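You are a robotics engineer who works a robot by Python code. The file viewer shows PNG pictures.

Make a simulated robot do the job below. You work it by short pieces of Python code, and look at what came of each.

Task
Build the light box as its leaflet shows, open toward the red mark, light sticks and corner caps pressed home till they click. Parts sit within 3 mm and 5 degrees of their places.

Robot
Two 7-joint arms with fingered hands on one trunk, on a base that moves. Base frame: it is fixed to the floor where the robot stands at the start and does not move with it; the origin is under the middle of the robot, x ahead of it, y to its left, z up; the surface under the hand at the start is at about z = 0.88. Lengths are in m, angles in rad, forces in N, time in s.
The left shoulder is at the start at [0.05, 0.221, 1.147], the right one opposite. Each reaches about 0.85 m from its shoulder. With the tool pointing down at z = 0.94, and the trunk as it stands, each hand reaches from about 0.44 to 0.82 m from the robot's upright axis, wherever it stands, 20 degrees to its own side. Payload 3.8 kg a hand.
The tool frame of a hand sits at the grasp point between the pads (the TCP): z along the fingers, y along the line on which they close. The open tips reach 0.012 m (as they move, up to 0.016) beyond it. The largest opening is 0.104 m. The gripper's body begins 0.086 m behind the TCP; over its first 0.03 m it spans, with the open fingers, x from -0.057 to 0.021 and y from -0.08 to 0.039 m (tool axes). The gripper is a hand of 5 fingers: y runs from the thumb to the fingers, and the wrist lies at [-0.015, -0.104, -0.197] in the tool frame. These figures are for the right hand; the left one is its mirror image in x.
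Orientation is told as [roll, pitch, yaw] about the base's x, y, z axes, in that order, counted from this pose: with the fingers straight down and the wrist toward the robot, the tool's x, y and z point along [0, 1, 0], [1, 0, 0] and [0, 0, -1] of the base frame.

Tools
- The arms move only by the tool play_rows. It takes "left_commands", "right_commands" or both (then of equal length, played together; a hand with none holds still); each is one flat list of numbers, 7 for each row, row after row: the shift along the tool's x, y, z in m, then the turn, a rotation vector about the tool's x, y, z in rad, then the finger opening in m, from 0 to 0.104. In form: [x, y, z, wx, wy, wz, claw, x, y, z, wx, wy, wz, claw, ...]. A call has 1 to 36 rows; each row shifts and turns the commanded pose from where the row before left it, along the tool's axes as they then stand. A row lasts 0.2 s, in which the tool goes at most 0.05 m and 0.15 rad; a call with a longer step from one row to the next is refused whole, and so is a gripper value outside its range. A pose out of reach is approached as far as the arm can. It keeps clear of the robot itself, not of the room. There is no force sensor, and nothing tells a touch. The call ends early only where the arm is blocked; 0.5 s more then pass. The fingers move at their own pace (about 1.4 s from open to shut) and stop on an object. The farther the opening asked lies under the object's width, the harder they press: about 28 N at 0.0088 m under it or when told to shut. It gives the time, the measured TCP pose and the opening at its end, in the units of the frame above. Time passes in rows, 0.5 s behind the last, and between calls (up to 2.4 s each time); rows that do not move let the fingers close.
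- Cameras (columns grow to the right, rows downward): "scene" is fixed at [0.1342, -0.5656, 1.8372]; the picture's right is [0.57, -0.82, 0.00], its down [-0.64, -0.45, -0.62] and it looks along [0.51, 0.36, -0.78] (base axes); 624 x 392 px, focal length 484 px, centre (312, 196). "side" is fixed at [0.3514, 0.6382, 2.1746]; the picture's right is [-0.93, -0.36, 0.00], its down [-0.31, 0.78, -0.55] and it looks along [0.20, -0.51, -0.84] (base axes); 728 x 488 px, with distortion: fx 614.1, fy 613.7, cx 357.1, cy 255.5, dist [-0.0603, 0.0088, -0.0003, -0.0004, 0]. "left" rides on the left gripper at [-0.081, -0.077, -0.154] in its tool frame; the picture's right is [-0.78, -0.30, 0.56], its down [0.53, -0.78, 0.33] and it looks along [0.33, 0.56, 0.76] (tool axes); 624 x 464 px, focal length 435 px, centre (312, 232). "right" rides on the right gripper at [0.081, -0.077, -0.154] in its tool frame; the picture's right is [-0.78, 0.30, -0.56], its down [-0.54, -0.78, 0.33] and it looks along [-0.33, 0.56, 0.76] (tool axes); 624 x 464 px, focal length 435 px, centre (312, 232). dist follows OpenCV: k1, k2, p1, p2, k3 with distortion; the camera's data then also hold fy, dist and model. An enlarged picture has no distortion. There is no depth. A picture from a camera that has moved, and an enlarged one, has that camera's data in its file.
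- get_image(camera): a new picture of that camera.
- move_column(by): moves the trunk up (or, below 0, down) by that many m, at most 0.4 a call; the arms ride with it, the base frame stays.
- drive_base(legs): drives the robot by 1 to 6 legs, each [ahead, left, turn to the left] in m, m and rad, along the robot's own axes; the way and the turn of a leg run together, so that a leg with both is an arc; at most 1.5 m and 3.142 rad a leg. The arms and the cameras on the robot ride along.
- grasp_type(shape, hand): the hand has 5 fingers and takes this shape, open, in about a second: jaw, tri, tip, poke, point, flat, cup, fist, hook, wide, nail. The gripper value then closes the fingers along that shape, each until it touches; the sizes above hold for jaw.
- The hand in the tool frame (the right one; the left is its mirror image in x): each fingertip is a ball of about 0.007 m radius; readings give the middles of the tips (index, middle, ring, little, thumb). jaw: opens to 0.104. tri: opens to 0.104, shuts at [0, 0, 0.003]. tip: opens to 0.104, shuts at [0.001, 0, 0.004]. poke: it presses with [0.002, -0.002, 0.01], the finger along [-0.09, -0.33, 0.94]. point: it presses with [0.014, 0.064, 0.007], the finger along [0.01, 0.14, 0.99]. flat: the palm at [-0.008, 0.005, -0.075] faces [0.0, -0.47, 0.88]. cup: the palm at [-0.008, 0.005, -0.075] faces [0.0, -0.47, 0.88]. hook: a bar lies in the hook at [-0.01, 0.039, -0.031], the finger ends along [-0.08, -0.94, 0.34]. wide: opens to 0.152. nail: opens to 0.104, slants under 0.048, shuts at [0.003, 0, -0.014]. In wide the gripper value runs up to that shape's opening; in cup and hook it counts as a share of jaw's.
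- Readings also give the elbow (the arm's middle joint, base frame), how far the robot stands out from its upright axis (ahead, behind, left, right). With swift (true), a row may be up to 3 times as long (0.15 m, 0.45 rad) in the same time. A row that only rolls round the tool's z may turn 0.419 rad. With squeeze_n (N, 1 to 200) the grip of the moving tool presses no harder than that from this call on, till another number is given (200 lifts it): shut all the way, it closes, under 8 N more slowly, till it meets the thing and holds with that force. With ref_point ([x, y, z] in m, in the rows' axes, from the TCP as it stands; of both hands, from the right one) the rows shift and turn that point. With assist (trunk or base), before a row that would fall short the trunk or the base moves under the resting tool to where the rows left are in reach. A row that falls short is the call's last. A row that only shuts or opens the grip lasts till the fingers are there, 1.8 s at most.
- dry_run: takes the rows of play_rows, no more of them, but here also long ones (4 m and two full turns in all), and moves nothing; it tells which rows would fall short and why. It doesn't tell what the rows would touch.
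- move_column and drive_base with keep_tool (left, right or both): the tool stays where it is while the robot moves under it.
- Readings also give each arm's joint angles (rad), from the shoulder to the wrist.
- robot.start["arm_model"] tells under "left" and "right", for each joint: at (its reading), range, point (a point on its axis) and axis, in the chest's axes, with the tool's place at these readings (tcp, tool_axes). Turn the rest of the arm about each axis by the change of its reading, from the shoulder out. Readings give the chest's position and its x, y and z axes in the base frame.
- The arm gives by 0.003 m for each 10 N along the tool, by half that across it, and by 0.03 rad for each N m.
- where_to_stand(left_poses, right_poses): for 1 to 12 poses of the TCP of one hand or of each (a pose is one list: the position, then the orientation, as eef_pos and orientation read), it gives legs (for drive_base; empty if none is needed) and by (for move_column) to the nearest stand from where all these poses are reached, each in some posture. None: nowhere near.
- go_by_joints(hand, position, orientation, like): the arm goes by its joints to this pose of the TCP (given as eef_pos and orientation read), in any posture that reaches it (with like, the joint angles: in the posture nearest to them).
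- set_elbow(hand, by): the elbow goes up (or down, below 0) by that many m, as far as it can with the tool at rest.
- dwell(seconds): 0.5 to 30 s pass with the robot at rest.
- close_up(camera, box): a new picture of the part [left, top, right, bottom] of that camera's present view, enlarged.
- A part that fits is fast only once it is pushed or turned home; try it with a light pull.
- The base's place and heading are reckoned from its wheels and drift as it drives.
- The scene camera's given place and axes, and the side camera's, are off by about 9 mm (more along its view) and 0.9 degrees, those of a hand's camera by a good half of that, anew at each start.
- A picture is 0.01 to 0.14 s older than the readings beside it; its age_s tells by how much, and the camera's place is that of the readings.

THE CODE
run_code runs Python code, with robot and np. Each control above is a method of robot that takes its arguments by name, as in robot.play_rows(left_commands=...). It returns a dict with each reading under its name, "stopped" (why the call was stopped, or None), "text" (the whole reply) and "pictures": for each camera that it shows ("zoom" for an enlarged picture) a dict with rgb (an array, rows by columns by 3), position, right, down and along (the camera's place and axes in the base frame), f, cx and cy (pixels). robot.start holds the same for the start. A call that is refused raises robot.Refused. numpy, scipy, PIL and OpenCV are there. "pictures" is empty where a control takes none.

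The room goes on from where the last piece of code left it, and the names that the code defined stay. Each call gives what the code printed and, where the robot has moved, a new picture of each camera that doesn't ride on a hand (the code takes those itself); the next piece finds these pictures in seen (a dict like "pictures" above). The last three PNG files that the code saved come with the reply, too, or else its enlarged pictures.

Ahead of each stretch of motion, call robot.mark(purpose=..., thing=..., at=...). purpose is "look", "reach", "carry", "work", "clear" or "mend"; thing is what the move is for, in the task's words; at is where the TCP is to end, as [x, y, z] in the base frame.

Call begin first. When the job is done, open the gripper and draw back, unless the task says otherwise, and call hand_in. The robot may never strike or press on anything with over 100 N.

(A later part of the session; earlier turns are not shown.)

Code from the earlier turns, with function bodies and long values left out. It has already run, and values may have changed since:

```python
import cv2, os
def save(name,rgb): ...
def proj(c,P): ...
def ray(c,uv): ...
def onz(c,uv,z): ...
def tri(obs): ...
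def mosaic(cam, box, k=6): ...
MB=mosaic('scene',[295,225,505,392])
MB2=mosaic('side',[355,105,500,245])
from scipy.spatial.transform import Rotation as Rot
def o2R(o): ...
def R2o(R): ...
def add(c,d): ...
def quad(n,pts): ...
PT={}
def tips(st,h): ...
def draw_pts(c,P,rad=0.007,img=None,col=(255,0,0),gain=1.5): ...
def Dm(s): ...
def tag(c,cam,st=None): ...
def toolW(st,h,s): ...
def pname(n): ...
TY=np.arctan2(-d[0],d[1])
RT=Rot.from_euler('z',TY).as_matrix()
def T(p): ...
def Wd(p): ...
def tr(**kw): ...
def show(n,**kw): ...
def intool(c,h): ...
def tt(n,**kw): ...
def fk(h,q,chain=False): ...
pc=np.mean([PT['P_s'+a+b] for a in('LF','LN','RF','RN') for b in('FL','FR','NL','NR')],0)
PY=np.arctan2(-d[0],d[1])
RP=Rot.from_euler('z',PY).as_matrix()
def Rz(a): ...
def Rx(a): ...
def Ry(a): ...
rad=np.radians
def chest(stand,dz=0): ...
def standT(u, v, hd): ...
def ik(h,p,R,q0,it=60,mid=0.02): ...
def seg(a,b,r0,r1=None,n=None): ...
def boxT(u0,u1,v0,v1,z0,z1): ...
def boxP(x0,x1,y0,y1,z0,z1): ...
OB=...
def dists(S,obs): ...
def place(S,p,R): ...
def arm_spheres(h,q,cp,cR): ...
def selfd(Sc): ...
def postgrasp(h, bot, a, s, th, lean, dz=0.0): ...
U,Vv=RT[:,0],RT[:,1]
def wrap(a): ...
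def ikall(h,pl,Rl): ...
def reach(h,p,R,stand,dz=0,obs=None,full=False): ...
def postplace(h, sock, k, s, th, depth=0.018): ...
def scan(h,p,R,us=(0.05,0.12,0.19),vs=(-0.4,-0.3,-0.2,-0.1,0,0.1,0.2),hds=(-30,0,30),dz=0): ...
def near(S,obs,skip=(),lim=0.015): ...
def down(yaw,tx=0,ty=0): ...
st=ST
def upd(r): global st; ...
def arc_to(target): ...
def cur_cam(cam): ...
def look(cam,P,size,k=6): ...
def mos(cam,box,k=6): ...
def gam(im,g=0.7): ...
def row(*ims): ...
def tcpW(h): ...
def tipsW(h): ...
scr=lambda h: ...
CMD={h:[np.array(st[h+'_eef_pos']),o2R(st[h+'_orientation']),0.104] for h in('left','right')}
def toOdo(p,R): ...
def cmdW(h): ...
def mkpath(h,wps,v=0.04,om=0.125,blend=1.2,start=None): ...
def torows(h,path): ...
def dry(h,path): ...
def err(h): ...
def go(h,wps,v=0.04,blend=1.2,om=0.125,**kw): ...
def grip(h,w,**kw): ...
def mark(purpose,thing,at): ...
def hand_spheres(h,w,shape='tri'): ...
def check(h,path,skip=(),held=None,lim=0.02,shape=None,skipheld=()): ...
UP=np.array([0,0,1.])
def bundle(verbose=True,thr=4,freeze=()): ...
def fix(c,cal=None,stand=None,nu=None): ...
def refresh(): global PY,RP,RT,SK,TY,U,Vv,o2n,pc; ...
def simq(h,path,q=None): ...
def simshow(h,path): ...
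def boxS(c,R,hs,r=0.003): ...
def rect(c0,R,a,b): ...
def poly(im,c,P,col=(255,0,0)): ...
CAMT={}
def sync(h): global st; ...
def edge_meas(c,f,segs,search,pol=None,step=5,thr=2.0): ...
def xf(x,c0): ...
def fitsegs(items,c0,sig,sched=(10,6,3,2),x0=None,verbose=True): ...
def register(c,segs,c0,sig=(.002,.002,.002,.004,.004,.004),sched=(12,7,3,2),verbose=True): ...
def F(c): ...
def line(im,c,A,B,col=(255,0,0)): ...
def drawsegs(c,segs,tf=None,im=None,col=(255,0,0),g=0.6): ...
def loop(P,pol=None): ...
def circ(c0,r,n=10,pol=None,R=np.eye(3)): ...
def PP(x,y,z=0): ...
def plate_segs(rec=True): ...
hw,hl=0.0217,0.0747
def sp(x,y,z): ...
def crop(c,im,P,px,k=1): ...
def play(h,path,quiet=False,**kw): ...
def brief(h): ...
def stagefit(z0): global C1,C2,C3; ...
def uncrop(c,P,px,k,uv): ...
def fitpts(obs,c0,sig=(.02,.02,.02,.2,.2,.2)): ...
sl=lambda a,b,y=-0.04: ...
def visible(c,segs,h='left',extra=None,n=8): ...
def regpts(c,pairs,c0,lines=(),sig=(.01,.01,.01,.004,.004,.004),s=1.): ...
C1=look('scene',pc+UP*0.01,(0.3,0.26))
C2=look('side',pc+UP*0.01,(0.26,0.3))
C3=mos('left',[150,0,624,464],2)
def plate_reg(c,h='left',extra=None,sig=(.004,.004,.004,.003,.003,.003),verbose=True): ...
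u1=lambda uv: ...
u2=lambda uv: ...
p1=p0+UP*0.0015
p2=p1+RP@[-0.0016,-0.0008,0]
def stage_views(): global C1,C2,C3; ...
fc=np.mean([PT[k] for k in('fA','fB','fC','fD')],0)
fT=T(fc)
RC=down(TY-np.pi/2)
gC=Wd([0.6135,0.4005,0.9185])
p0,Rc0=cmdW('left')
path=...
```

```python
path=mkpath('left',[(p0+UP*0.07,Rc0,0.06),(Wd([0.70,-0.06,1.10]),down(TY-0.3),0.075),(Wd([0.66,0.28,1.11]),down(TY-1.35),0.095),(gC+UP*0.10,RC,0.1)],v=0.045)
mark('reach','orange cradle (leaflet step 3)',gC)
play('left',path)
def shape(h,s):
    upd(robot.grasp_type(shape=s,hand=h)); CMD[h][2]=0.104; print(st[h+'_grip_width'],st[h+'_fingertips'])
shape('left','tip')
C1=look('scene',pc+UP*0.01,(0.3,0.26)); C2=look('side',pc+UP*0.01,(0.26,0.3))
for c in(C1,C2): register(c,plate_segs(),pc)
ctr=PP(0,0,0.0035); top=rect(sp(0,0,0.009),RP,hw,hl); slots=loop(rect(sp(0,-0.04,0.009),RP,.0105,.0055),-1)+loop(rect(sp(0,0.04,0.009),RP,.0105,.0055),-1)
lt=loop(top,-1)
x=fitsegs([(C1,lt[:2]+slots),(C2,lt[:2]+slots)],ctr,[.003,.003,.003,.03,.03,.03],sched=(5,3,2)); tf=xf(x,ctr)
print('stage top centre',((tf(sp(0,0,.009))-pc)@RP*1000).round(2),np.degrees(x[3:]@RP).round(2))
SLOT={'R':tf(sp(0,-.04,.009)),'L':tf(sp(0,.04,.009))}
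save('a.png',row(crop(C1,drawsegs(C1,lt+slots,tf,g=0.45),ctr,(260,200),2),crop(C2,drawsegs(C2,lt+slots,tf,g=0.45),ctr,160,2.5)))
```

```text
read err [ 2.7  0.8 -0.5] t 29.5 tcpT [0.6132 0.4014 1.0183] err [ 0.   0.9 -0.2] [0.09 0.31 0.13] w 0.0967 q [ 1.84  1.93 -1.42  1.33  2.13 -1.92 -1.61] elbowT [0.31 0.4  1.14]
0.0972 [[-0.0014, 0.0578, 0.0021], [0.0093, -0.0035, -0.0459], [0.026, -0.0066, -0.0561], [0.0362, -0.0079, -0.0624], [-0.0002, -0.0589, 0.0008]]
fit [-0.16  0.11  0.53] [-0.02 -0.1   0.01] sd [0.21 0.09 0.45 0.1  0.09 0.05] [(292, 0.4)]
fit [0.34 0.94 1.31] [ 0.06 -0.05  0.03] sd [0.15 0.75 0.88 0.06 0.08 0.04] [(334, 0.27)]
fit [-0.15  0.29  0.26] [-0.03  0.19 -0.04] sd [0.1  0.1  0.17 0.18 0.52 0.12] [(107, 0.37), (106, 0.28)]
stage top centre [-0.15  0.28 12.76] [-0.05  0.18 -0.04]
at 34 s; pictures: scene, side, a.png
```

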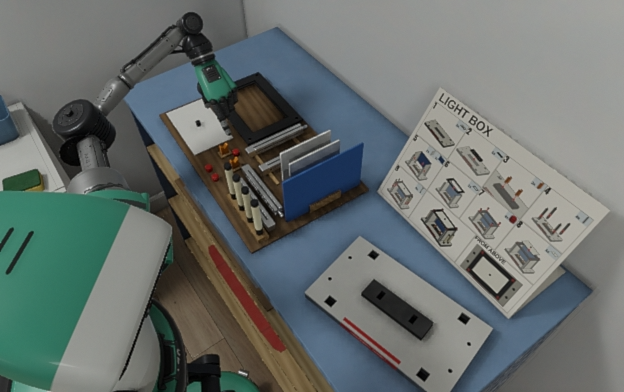

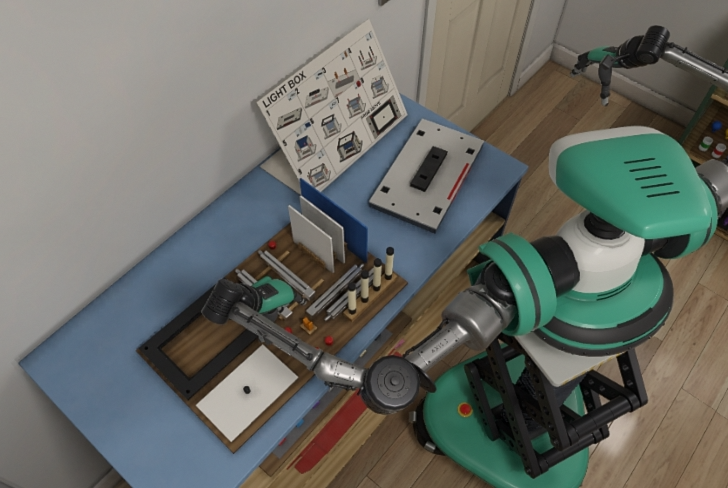

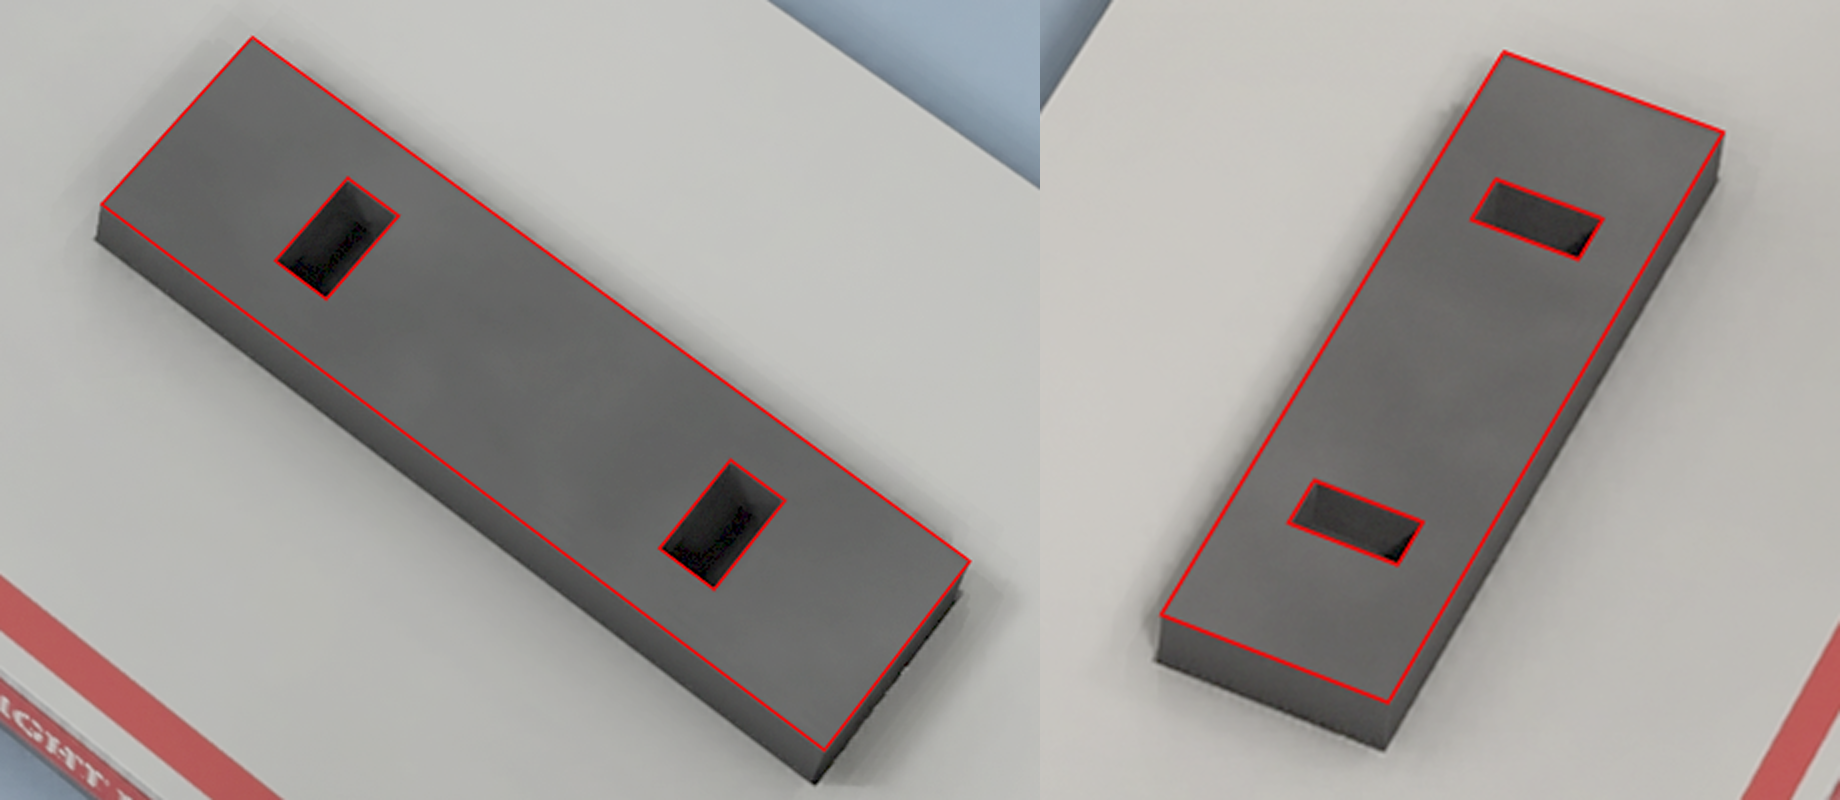

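```python
sync('left')
def cradle_segs(b,R,H=0.036,a=0.01,t=0.0049,nd=0.008):
    P=lambda x,y,z:b+R@np.array([x,y,z]); S=[]
    for s in(1,-1):
        S+=[(P(a,s*t,0),P(a,s*t,H)),(P(-a,s*t,0),P(-a,s*t,H)),(P(a,s*t,0),P(-a,s*t,0)),(P(a,s*t,H),P(0,s*t,H-nd)),(P(-a,s*t,H),P(0,s*t,H-nd)),(P(s*a,t,H),P(s*a,-t,H)),(P(s*a,t,0),P(s*a,-t,0))]
    return S
CR={1:Wd([0.613,0.4001,0.892]),2:Wd([0.613,0.3401,0.892])}
C3=mos('left',[150,0,624,464],2); C1=look('scene',gC+UP*0.06,(0.2,0.24))
im=draw_pts(C3,[PT[n] for n in PT if n[0] not in 'TP'],0.0008,img=draw_pts(C3,tipsW('left'),img=gam(C3['rgb'])))
for k in CR: drawsegs(C3,cradle_segs(CR[k],RT),im=im,col=(0,0,255))
im1=draw_pts(C1,scr('left'),0.002,img=draw_pts(C1,tipsW('left'),img=gam(C1['rgb'])))
for k in CR: drawsegs(C1,cradle_segs(CR[k],RT),im=im1,col=(0,0,255))
save('a.png',row(im,cv2.resize(im1,None,fx=1.6,fy=1.6,interpolation=cv2.INTER_CUBIC)))
```

```text
at 40 s; pictures: a.png
```

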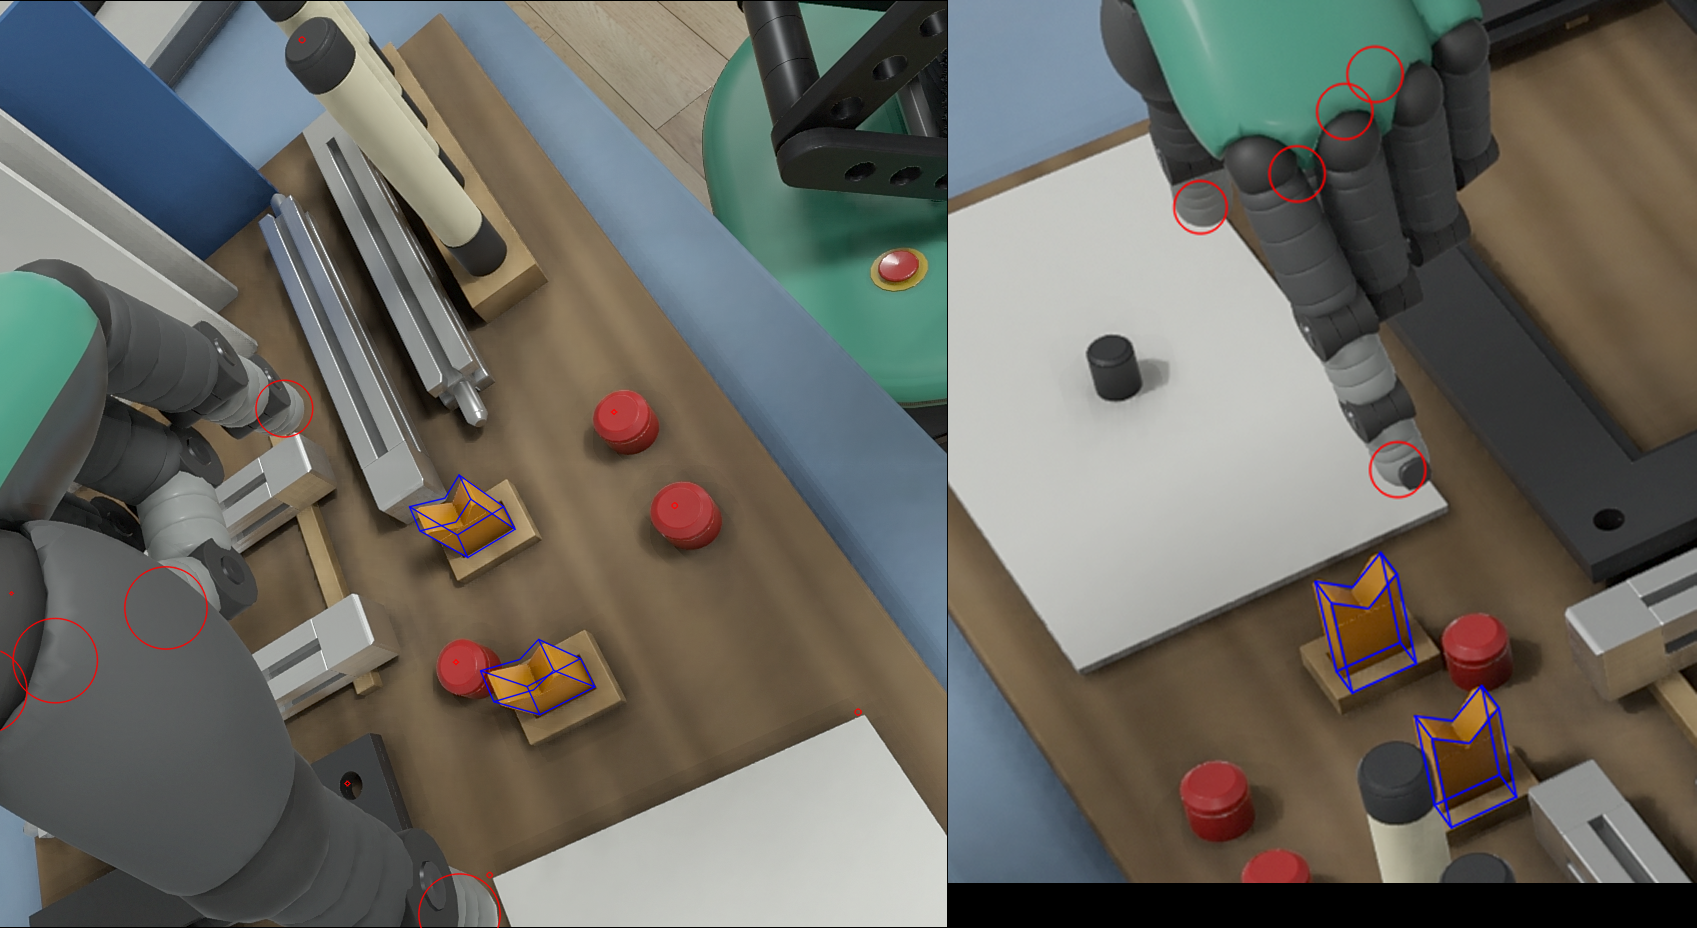

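```python
add(C3,dict(c2=(681,509),c3=(621,415),s1=(311,42),fD=(351,786),lNR=(865,715),lFR=(493,877)))
pc_old=pc.copy(); f1=PT['fD'].copy()
bundle(); refresh(); print('moved',pc-pc_old,PT['fD']-f1)
for k in SLOT: SLOT[k]=SLOT[k]+pc-pc_old
for k in CR: CR[k]=CR[k]+PT['fD']-f1
gC=CR[1]+UP*0.0265; RC=down(TY-np.pi/2)
path=mkpath('left',[(gC+UP*0.03,RC,0.03),(gC,RC,0.028,0.015)],v=0.018); check('left',path,skip=('cr1',))
play('left',path)
C3=look('left',gC,0.09,4); C1=look('scene',gC+UP*0.01,(0.1,0.1))
im=draw_pts(C3,tipsW('left')[[0,4]],img=gam(C3['rgb'])); drawsegs(C3,cradle_segs(CR[1],RT),im=im,col=(0,0,255))
im1=draw_pts(C1,tipsW('left')[[0,4]],img=gam(C1['rgb']))
save('a.png',row(im,cv2.resize(im1,None,fx=3,fy=3,interpolation=cv2.INTER_CUBIC))); print(T(tipsW('left')[[0,4]]),T(CR[1]))
```

```text
{'scene': array([ 0.0024,  0.0002, -0.009 , -0.006 , -0.0138,  0.0045]), 'side': array([-0.0026,  0.0005,  0.0047, -0.0006, -0.0035,  0.0053]), 'left': array([-0.0037,  0.0019,  0.0058, -0.0063, -0.0053,  0.0078]), 'right': array([ 0.0004,  0.0001,  0.0165, -0.0078, -0.0034,  0.0077])} {0: array([0., 0., 0.]), 1: array([ 0.0059,  0.0005, -0.0243])}
noise [('left', [0.4, 1.0, -0.1, -3.5, -0.8, 0.7]), ('right', [-0.4, -0.9, -0.2, -0.4, 1.5, -0.2]), ('left', [-0.1, 0.4, 0.2, 0.9, -3.0, 1.1]), ('left', [-0.2, 0.3, -0.4, 2.2, 1.6, -2.1]), ('left', [0.3, -0.7, 0.5, -0.5, 1.0, 1.4])]
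scene 0.94; side 0.93 ('stNR', [-1.9, -3.8]); left 0.69; scene 0.52; side 0.87 ('P_sLFFR', [4.0, -0.3]); right 0.36; scene 0.91; scene 1.83 ('right:th', [-2.9, -3.1]); side 1.12; side 1.22; left 3.2 ('left:mid', [5.4, -3.1]); right 1.03; scene 1.11; side 2.56 ('left:th', [-4.2, 2.9]); left 0.49; scene 0.99; side 0.84; left 0.85; left 0.4; 
scale 1.0081790307770928 res 0.0005256835270102123
plate [ 0.5781 -0.4521  0.9086] -6.175334661543274 tray -21.580325165329548
moved [ 0.0004 -0.0001 -0.0003] [ 0.0002  0.0003 -0.0003]
10 rows; near: {'h1': (11.2, 9), 'c1': (15.3, 9), 'tray': (15.3, 9), 'cr2': (18.4, 9)}
read err [-0.1  1.3  0.8] t 44.6 tcpT [0.6111 0.3995 0.9199] err [-2.3  0.4  1.6] [-0.02  0.33  0.12] w 0.0275 q [ 1.79  1.97 -1.69  1.36  2.18 -1.68 -1.79] elbowT [0.3  0.4  1.13]
[[0.6118 0.3795 0.9159]
 [0.6109 0.4203 0.9171]] [0.6134 0.3999 0.8917]
at 45 s; pictures: scene, side, a.png
```

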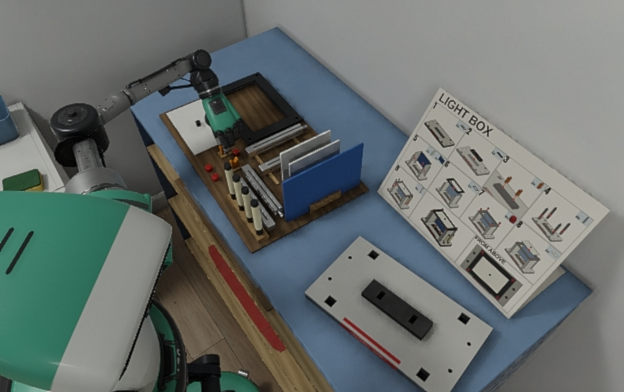

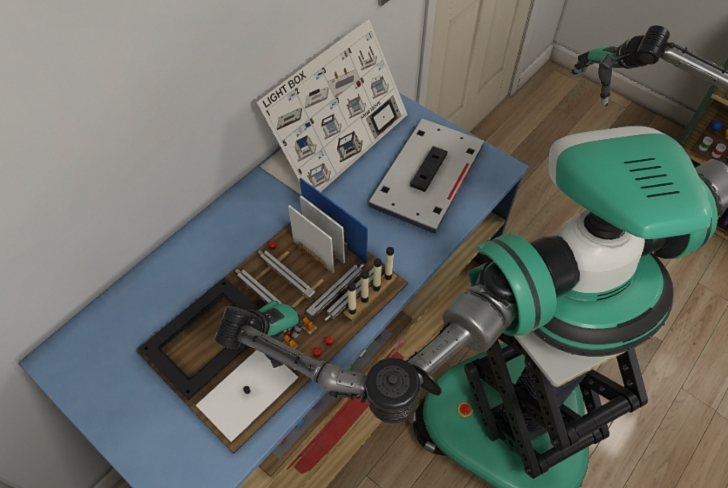

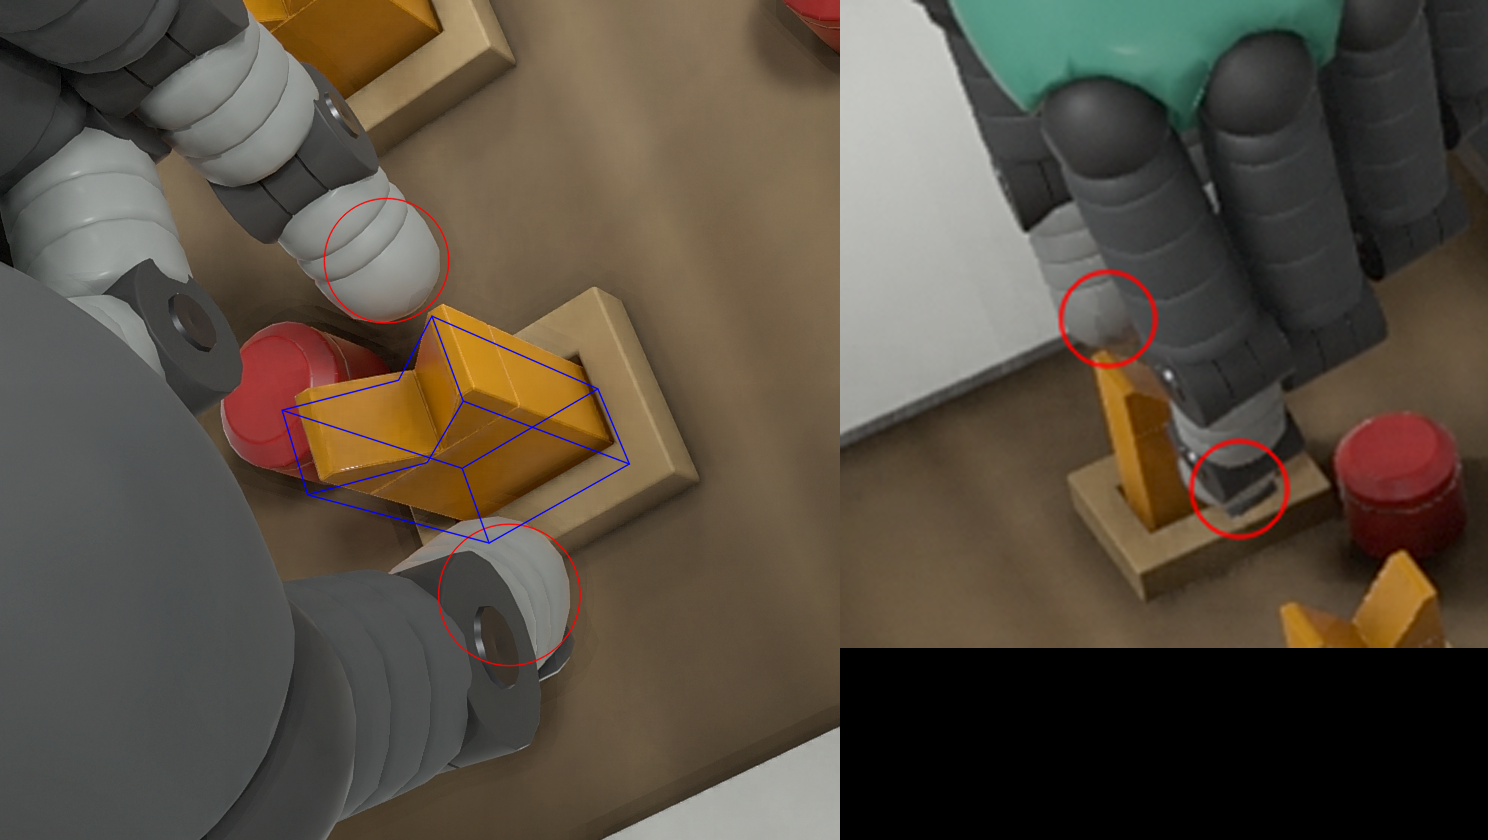

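```python
RAW={}
def sync(h,wc=0.7):
    """best guess of the TCP: two noisy readings blended with the commanded pose"""
    global st
    c=tag(robot.get_image(camera=h)['pictures'][h],h,st); R=c['_Rc']@CAMT[h][1].T; p=c['position']-R@CAMT[h][0]
    pm=(p+np.array(st[h+'_eef_pos']))/2; Rm=Rot.from_matrix([R,o2R(st[h+'_orientation'])]).mean()
    RAW[h]=((pm-CMD[h][0])*1000,np.degrees((Rm*Rot.from_matrix(CMD[h][1]).inv()).as_rotvec()))
    if np.linalg.norm(pm-CMD[h][0])>0.0035: wc=0
    st=dict(st); st[h+'_eef_pos']=list(wc*CMD[h][0]+(1-wc)*pm); st[h+'_orientation']=list(R2o(Rot.from_matrix([Rm.as_matrix(),CMD[h][1]]).mean([0.7,0.3]).as_matrix()))
_mos=mos
def mos(cam,box,k=6):
    d=_mos(cam,box,k)
    if cam in CAMT:
        R=o2R(st[cam+'_orientation']); d['position']=np.array(st[cam+'_eef_pos'])+R@CAMT[cam][0]; d['_Rc']=R@CAMT[cam][1]
    return d
def brief(h):
    p,R=cmdW(h); print('t',st['time_s'],'cmdT',T(p),'meas-cmd',RAW[h][0].round(1),RAW[h][1].round(2),'w',st[h+'_grip_width'],'q',np.round(st[h+'_joint angles'],2),'elbowT',T(st[h+'_elbow']).round(2))
def play(h,path,**kw):
    assert len(path)<=36,len(path)
    rows,end=torows(h,path); r=upd(robot.play_rows(**{h+'_commands':rows},**kw)); CMD[h]=end
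    extra=[l for l in r['text'].split('\n') if l.split(':')[0] not in st and not l.startswith('at ')]
    if extra: print(extra)
    sync(h); brief(h); return r
grip('left',0.0,squeeze_n=12); print(st['left_fingertips'])
mark('carry','orange cradle',SLOT['R']+UP*0.015)
go('left',[(gC+UP*0.03,None,None)],v=0.01,blend=0.8)
C3=look('left',gC+UP*0.025,0.07,5); C1=look('scene',gC+UP*0.025,(0.1,0.1)); C2=look('side',gC+UP*0.025,(0.1,0.1))
p,R=tcpW('left'); bC=p-UP*0.0265
save('a.png',row(drawsegs(C3,cradle_segs(bC,RT),col=(0,0,255),g=0.7),*[cv2.resize(drawsegs(c,cradle_segs(bC,RT)[:0],g=0.7),None,fx=2.5,fy=2.5,interpolation=cv2.INTER_CUBIC) for c in(C1,C2)]))
```

```text
t 46.3 cmdT [0.6134 0.3999 0.9182] meas-cmd [-1.2  0.6  1.5] [0.05 0.25 0.27] w 0.0072 q [ 1.79  1.97 -1.69  1.36  2.18 -1.68 -1.79] elbowT [0.3  0.4  1.13]
[[-0.0024, 0.0092, 0.0043], [0.009, -0.0029, -0.0532], [0.0252, -0.0071, -0.0608], [0.0357, -0.0069, -0.0663], [-0.0003, -0.0092, 0.0028]]
t 47.6 cmdT [0.6134 0.3999 0.9482] meas-cmd [-0.4  0.   1. ] [ 0.01  0.22 -0.24] w 0.0071 q [ 1.79  1.97 -1.6   1.36  2.17 -1.75 -1.75] elbowT [0.3  0.4  1.14]
at 48 s; pictures: scene, side
```

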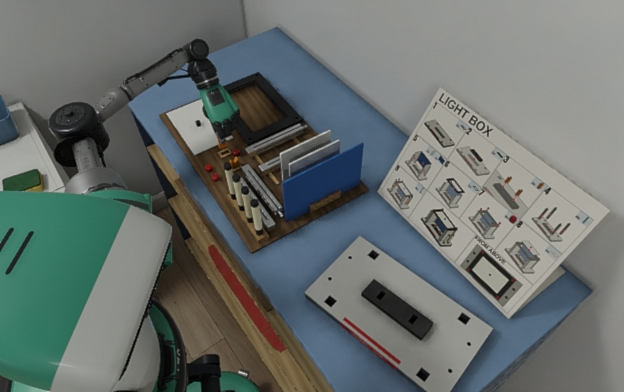

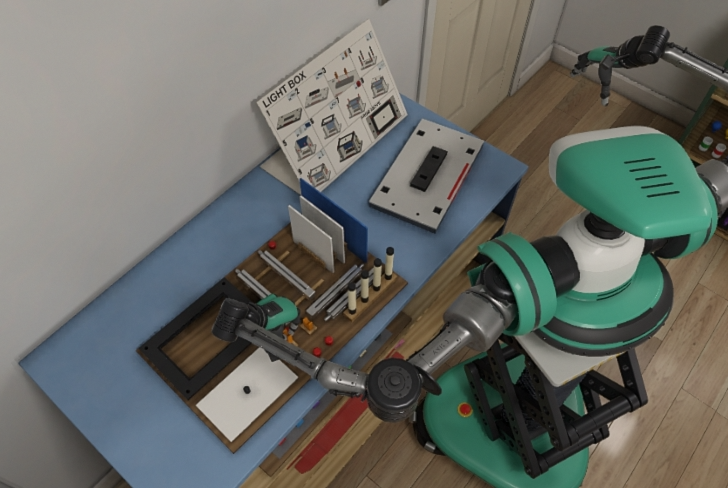

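View /workdir/runs/start0/a.png

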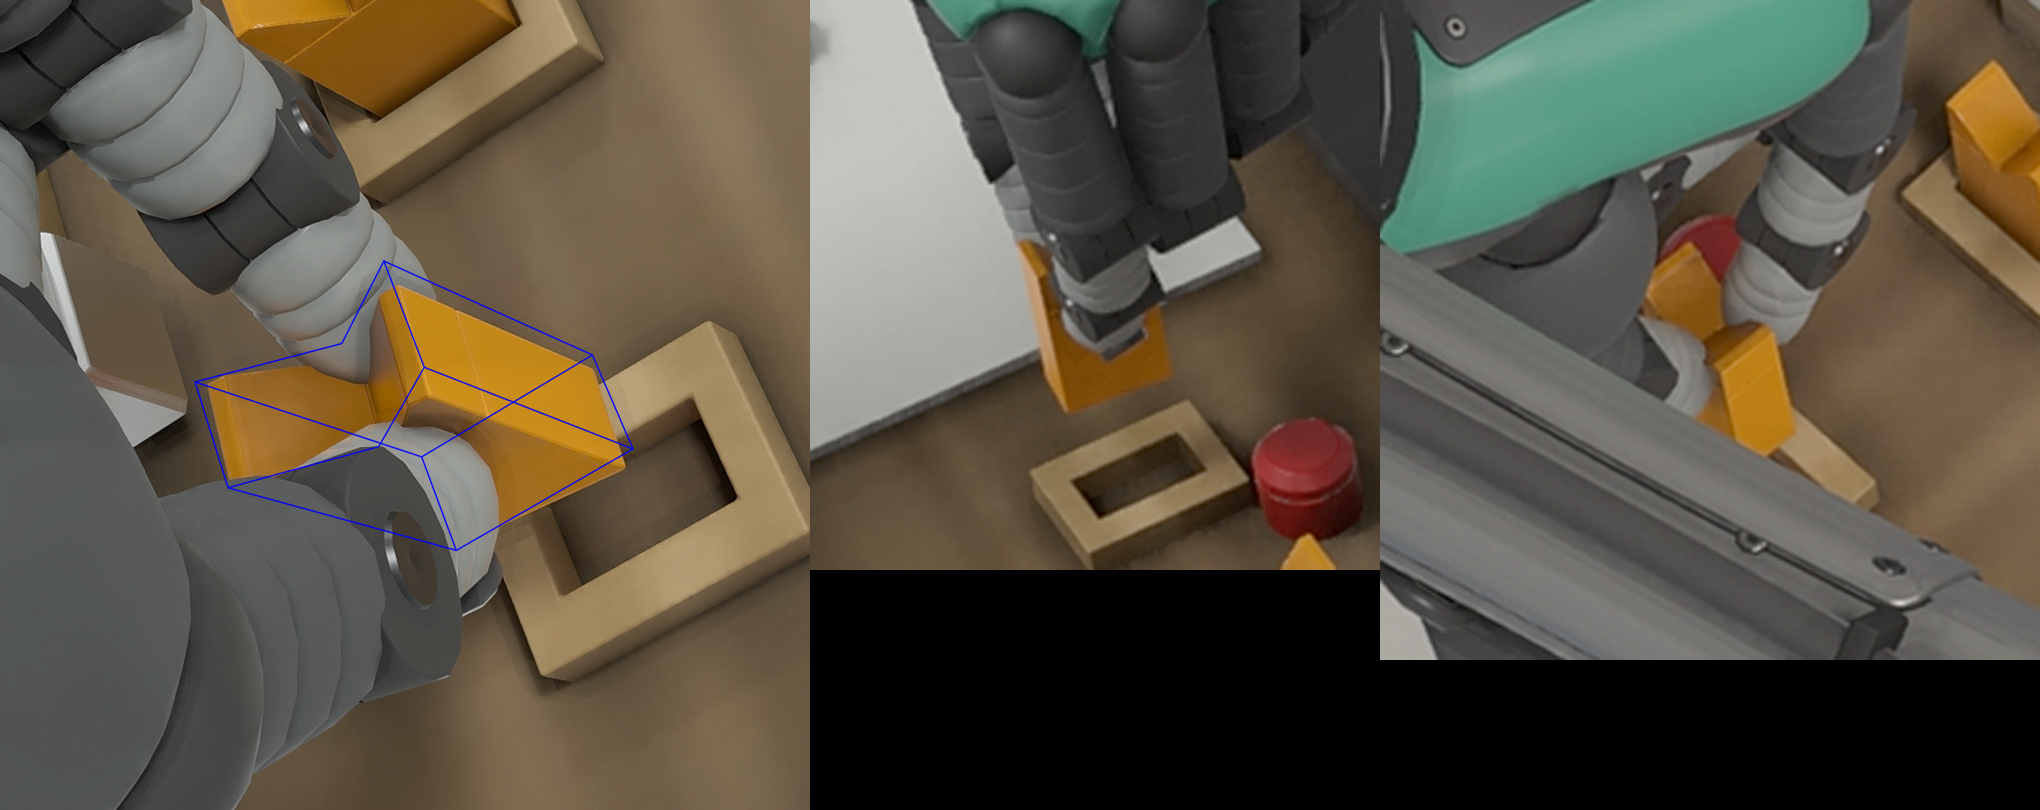

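```python
OB.pop('cr1',None)
RCP=down(PY-np.pi/2); hov=SLOT['R']+UP*(0.0265+0.008)
path=mkpath('left',[(gC+UP*0.09+Vv*0.0,RC,0),(Wd([0.66,0.30,1.105]),RC,0),(Wd([0.70,-0.08,1.11]),RCP,0),(hov+UP*0.07,RCP,0),(hov,RCP,0,0.02)],v=0.045)
heldC=boxS(np.array([0,0,0.0085]),np.eye(3),[0.01,0.005,0.018]); check('left',path,held=heldC); simshow('left',path)
play('left',path)
def views3(P,sz=0.1,k=5,reg=True):
    global C1,C2,C3
    C1=look('scene',P,sz); C2=look('side',P,sz); C3=look('left',P,sz*0.75,k)
    for c,r in((C1,REG['scene']),(C2,REG['side'])): applyreg(c,r)
def applyreg(c,x):
    f=fix(c); Ri=Rot.from_rotvec(x[3:]).as_matrix().T; f['position']=pc+Ri@(f['position']-pc-x[:3])
    for a in('right','down','along'): f[a]=Ri@f[a]
    c['_f']=f
REG={'scene':register(MB,plate_segs(),pc),'side':register(MB2,plate_segs(),pc)}
slots=loop(rect(SLOT['R'],RP,.0105,.0055),-1)+loop(rect(SLOT['L'],RP,.0105,.0055),-1); sc_=(SLOT['R']+SLOT['L'])/2; lt=loop(rect(sc_,RP,hw,hl),-1)
views3(SLOT['R']+UP*0.015,0.09)
def up(im,k): return cv2.resize(im,None,fx=k,fy=k,interpolation=cv2.INTER_CUBIC)
save('a.png',row(drawsegs(C3,slots,col=(0,200,0),g=0.6),up(gam(C1['rgb'],0.6),2.5),up(gam(C2['rgb'],0.6),2.5))); print([c['rgb'].shape for c in(C3,C1,C2)])
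```

```text
24 rows; near: {'held-stage': (8.0, 23)}
sim: err 0.0 arm near {} end q [ 1.67  0.67 -1.48  1.61  1.54 -0.99 -0.  ] margins [1.11 0.59 0.97 0.66 0.67 0.09 1.26] elbow end [0.584 0.166 1.134]
t 52.9 cmdT [ 0.7142 -0.2461  0.9559] meas-cmd [-0.2 -0.4 -0.5] [-0.02  0.02 -0.13] w 0.0068 q [ 1.69  0.68 -1.52  1.61  1.56 -0.96 -0.01] elbowT [0.57 0.18 1.14]
fit [-0.25  0.07  0.71] [ 0.02 -0.08  0.04] sd [0.16 0.04 0.35 0.08 0.08 0.03] [(403, 0.29)]
fit [0.21 1.45 1.89] [ 0.05 -0.06  0.05] sd [0.15 0.72 0.85 0.06 0.09 0.04] [(304, 0.32)]
[(740, 740, 3), (264, 264, 3), (192, 192, 3)]
at 53 s; pictures: scene, side, a.png
```

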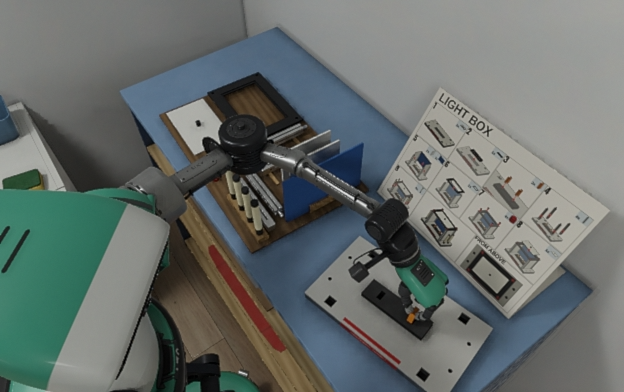

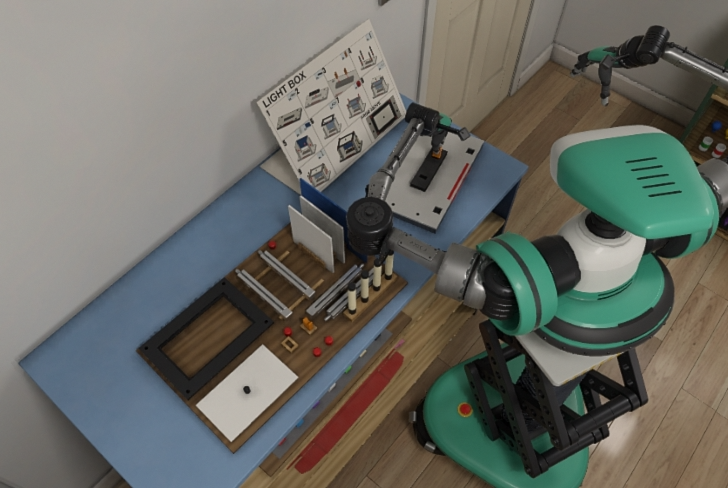

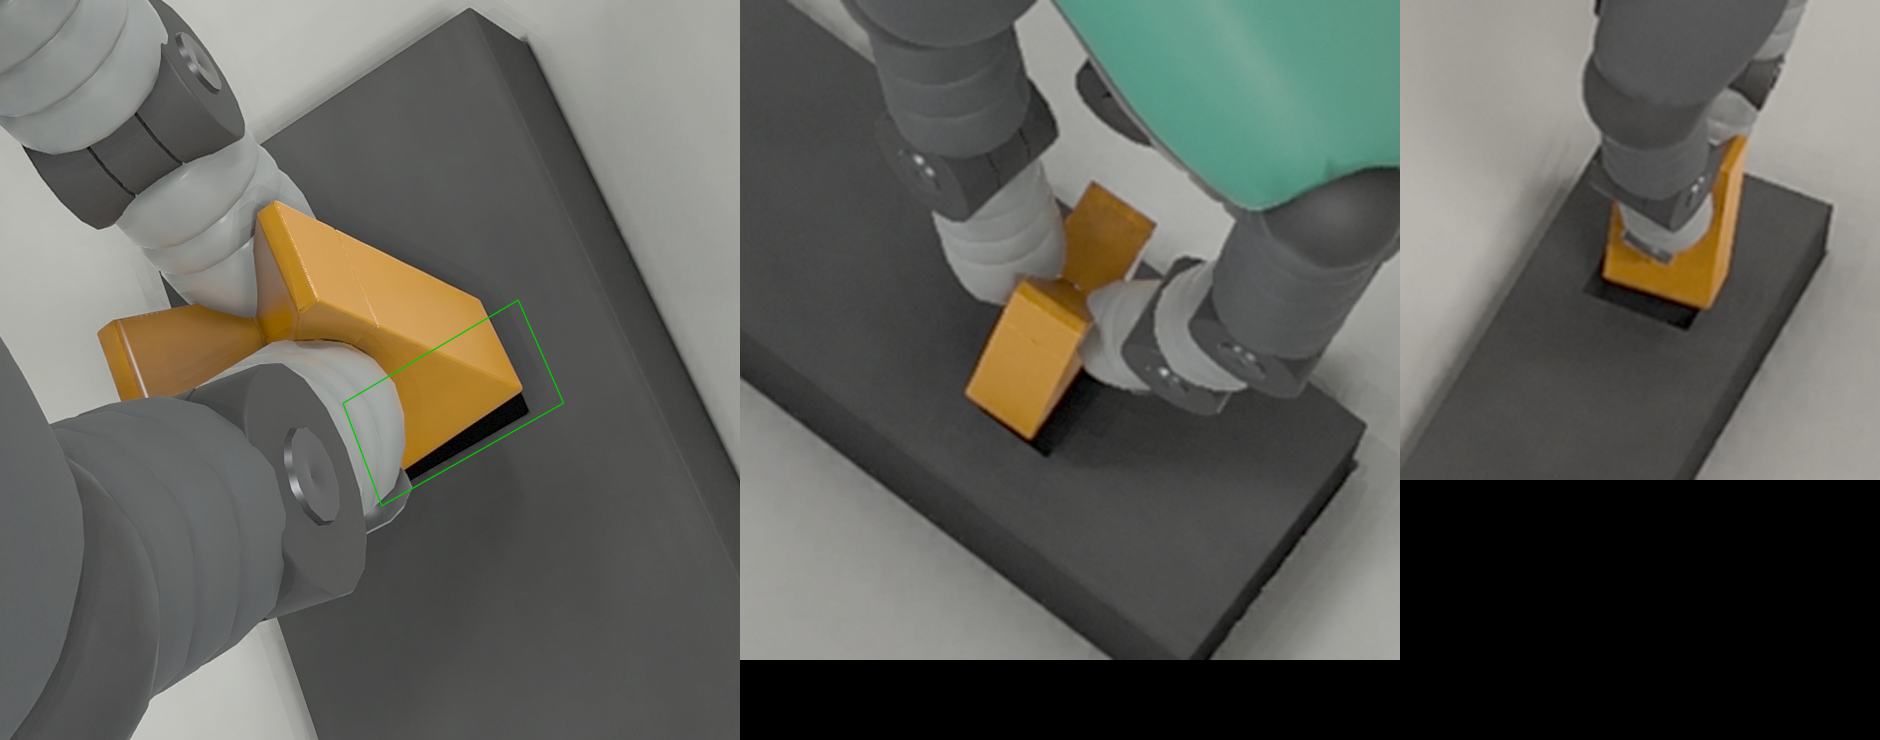

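```python
def uu(uv,k,off=0): return (np.array([uv[0]-off,uv[1]])+0.5)/k-0.5
def PF(p): return ((np.asarray(p)-pc)@RP*1000).round(2)
a=lambda uv:uu(uv,2.5,740); b=lambda uv:uu(uv,2.5,1400)
so=lambda x,y,s='R':SLOT[s]+RP@[x*.0105,y*.0055,0]
print(proj(F(C1),so(-1,-1)),a((1047,457)),proj(F(C2),[so(-1,1),so(1,1)]),b((1691,329)),b((1583,292)))
C4=mos('left',[150,0,624,464],2); C4.pop('_f',None)
x=register(C4,visible(C4,plate_segs()+lt),tcpW('left')[0],sig=(.005,.005,.005,.003,.003,.003),sched=(25,15,8,4,2))
save('b.png',drawsegs(C4,plate_segs()+lt+slots,col=(0,200,0)))
def copyreg(c,c2):
    f=fix(c)
    for k in('position','right','down','along'): f[k]=c2['_f'][k]
    c['_f']=f
copyreg(C3,C4); print(proj(F(C3),so(-1,1)))
for n,o in dict(bNL=[(C1,a((966,398))),(C2,b((1711,309))),(C3,(522,389))],bNR=[(C1,a((1032,440))),(C3,(481,300))],tNR=[(C1,a((1087,321))),(C2,b((1747,137))),(C3,(275,200))],tNL=[(C1,a((1024,285))),(C3,(318,298))],tFR=[(C1,a((1157,224))),(C3,(97,330))]).items():
    P,e=tri([(F(c),u) for c,u in o]); print(n,PF(P)-PF(SLOT['R']),np.round(np.array(e)*1000,2))
print(PF(onz(F(C2),b((1603,275)),SLOT['R'][2]+0.005))-PF(SLOT['R']))
```

```text
[[122.7824 183.4288]] [122.5 182.5] [[114.0704 132.397 ]
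 [ 71.1281 116.4097]] [116.1 131.3] [ 72.9 116.5]
fit [  1.32 -12.64 -12.16] [-0.08 -0.03  0.18] sd [0.11 0.54 0.22 0.14 0.12 0.05] [(250, 0.04)]
[[544.6997 324.199 ]]
bNL [-12.3    8.82   8.1 ] [2.82 3.52 5.89]
bNR [-5.36 -1.88 -5.05] [1.8 1.8]
tNR [-10.17  -2.62  42.14] [1.62 3.36 4.49]
tNL [-5.05  6.22 32.31] [2.01 2.01]
tFR [14.23 -1.77 34.86] [3.78 3.78]
[6.82 4.19 5.  ]
at 53 s; pictures: b.png
```

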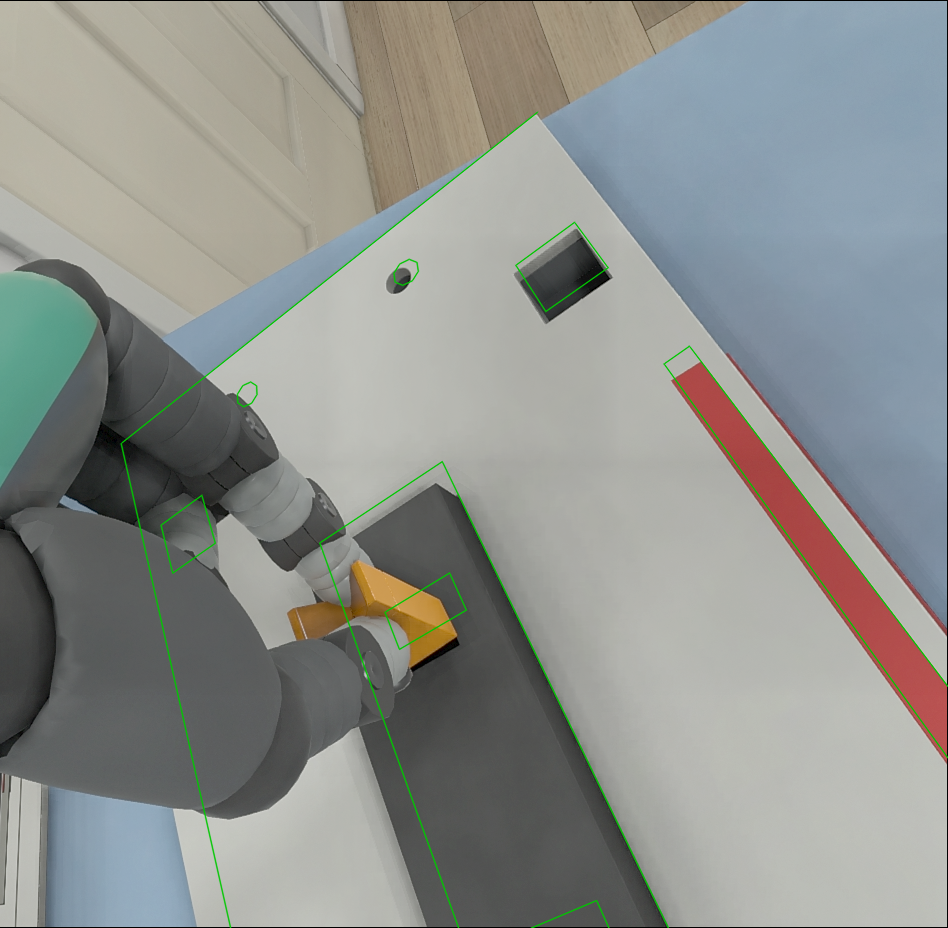

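```python
def coarse(items,rng=0.006,step=0.001,blur=2.0,axes=(1,1,1),cap=6):
    """grid search over shifts of the segs; items: [(picture,camera,segs)]"""
    g=[np.arange(-rng,rng+1e-9,step) if a_ else np.zeros(1) for a_ in axes]; G=np.array(np.meshgrid(*g)).reshape(3,-1).T; sc=np.zeros(len(G))
    for c,f,segs in items:
        im=cv2.GaussianBlur(gam(c['rgb'],0.6).astype(np.float32),(0,0),blur); gx=cv2.Sobel(im,cv2.CV_32F,1,0)/8*blur; gy=cv2.Sobel(im,cv2.CV_32F,0,1)/8*blur; H,W=im.shape[:2]
        for sg in segs:
            A,B=np.asarray(sg[0]),np.asarray(sg[1]); u=proj(f,[A,B]); L=np.linalg.norm(u[1]-u[0])
            if L<2 or (u[:,0]<-30).all() or (u[:,1]<-30).all() or (u[:,0]>W+30).all() or (u[:,1]>H+30).all(): continue
            d=(u[1]-u[0])/L; nr=np.array([-d[1],d[0]]); n=int(np.clip(L/12,1,8))
            for t in (np.arange(n)+0.5)/n:
                q=np.round(proj(f,A+(B-A)*t+G)).astype(int); ok=(q[:,0]>=0)&(q[:,0]<W)&(q[:,1]>=0)&(q[:,1]<H); q=q*ok[:,None]
                gr=gx[q[:,1],q[:,0]]*nr[0]+gy[q[:,1],q[:,0]]*nr[1]
                if len(sg)>2 and sg[2] is not None: m=np.maximum(0,gr.mean(1)*np.sign((proj(f,sg[2][0])[0]-u[0])@nr)*sg[2][1])
                else: m=np.linalg.norm(gr,axis=1)/1.73
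                sc+=ok*np.tanh(m/cap)
    return G[np.argmax(sc*(1-0.03*(np.linalg.norm(G,axis=1)/rng)**2))]
def reg2(c,segs,c0,rng=0.006,sig=(.004,.004,.004,.003,.003,.003),verbose=True):
    c.pop('_f',None); f=fix(c); s=coarse([(c,f,segs)],rng)
    x=fitsegs([(c,segs)],c0,sig,(4,3,2),x0=np.r_[s,0,0,0],verbose=False)
    Ri=Rot.from_rotvec(x[3:]).as_matrix().T; f['position']=c0+Ri@(f['position']-c0-x[:3])
    for a_ in('right','down','along'): f[a_]=Ri@f[a_]
    c['_f']=f
    if verbose: print(c['cam'],'is off by',(-x[:3]*1000).round(1),np.degrees(-x[3:]).round(2))
    return x
st_base=loop(rect(PP(0,0.0003,0),RP,.022,.075),-1)
def stage_segs(): return [lt[0],lt[1],st_base[2]]
reg2(C4,visible(C4,plate_segs()+lt[1:2]+st_base[2:3]),tcpW('left')[0]); copyreg(C3,C4); print(proj(F(C3),so(-1,1)))
for n,o in dict(bNL=[(C1,a((966,398))),(C2,b((1711,309))),(C3,(522,389))],bNR=[(C1,a((1032,440))),(C3,(481,300))],tNR=[(C1,a((1087,321))),(C2,b((1747,137))),(C3,(275,200))],tNL=[(C1,a((1024,285))),(C3,(318,298))],tFR=[(C1,a((1157,224))),(C3,(97,330))]).items():
    P,e=tri([(F(c),u) for c,u in o]); print(n,PF(P)-PF(SLOT['R']),np.round(np.array(e)*1000,2))
save('b.png',row(drawsegs(C4,plate_segs()+lt+slots,col=(0,200,0))[100:800,200:],up(drawsegs(C1,lt+slots,col=(0,200,0)),2),up(drawsegs(C2,lt+slots,col=(0,200,0)),2.5)))
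```

```text
left is off by [-3.1  1.8  1.3] [-0.01  0.07 -0.24]
[[533.3291 407.1726]]
bNL [-14.22   6.55   8.97] [0.37 0.51 0.85]
bNR [-12.63  -3.33   6.94] [0.13 0.13]
tNR [-12.41  -4.2   42.91] [1.19 0.84 0.34]
tNL [-12.28   4.74  41.88] [0.42 0.42]
tFR [ 6.95 -3.37 41.85] [0.35 0.35]
at 53 s; pictures: b.png
```

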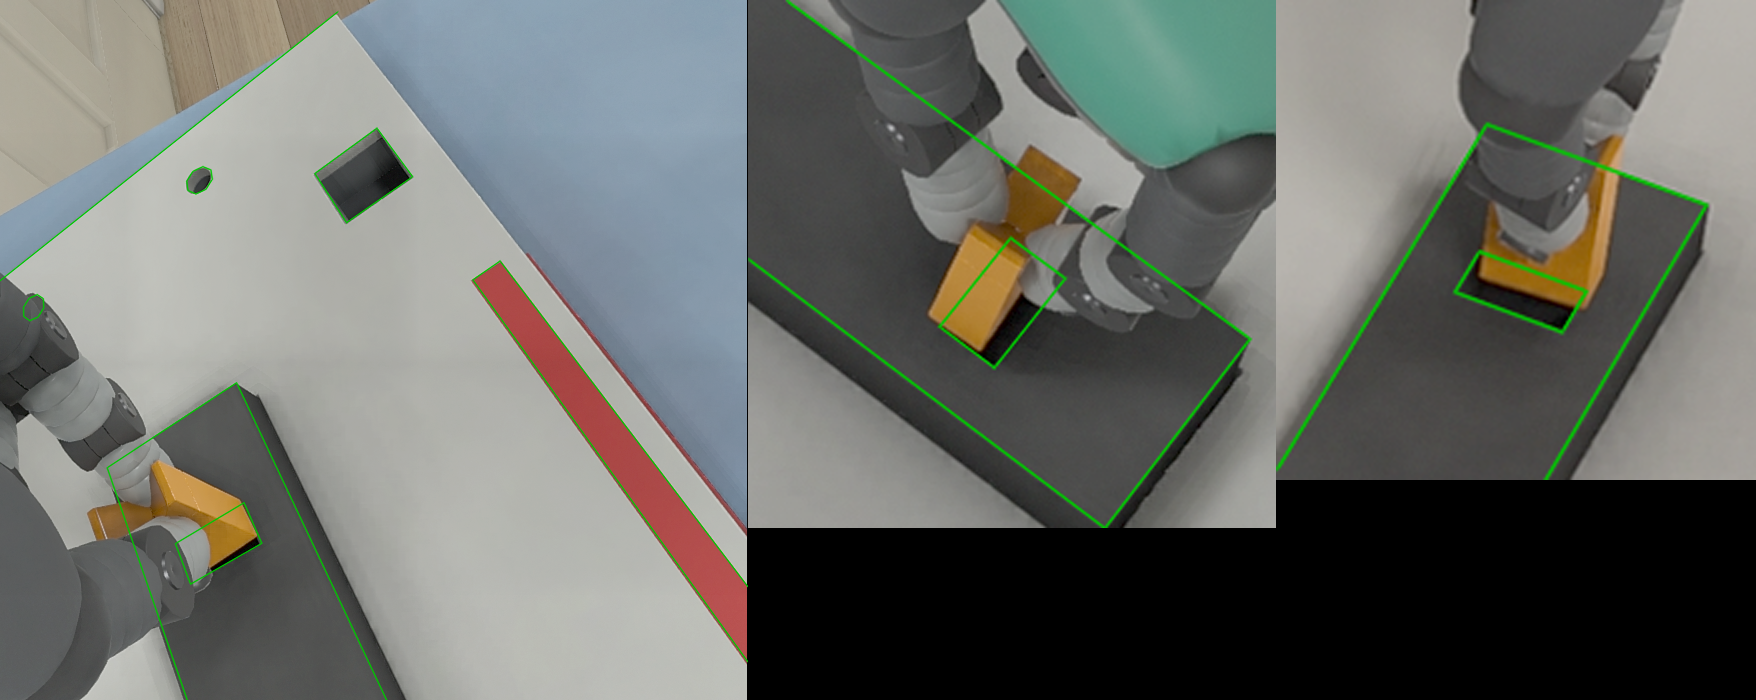

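```python
p0,Rc0=cmdW('left'); p1=p0+RP@[0.0032,-0.0012,0]
go('left',[(p1-UP*0.0055,None,None,0.004)],blend=0.6)
def slotview(s):
    views3(SLOT[s]+UP*0.012,0.09)
    save('a.png',row(gam(C3['rgb'],0.55)[100:650,100:700],up(gam(C1['rgb'],0.55)[40:230,40:230],3),up(gam(C2['rgb'],0.55)[25:167,25:167],4)))
slotview('R')
```

```text
t 53.8 cmdT [ 0.7176 -0.2464  0.9504] meas-cmd [-0.2 -0.1  0.2] [-0.01  0.11 -0.09] w 0.0073 q [ 1.68  0.67 -1.52  1.59  1.56 -0.95 -0.02] elbowT [0.57 0.18 1.14]
at 54 s; pictures: scene, side, a.png
```

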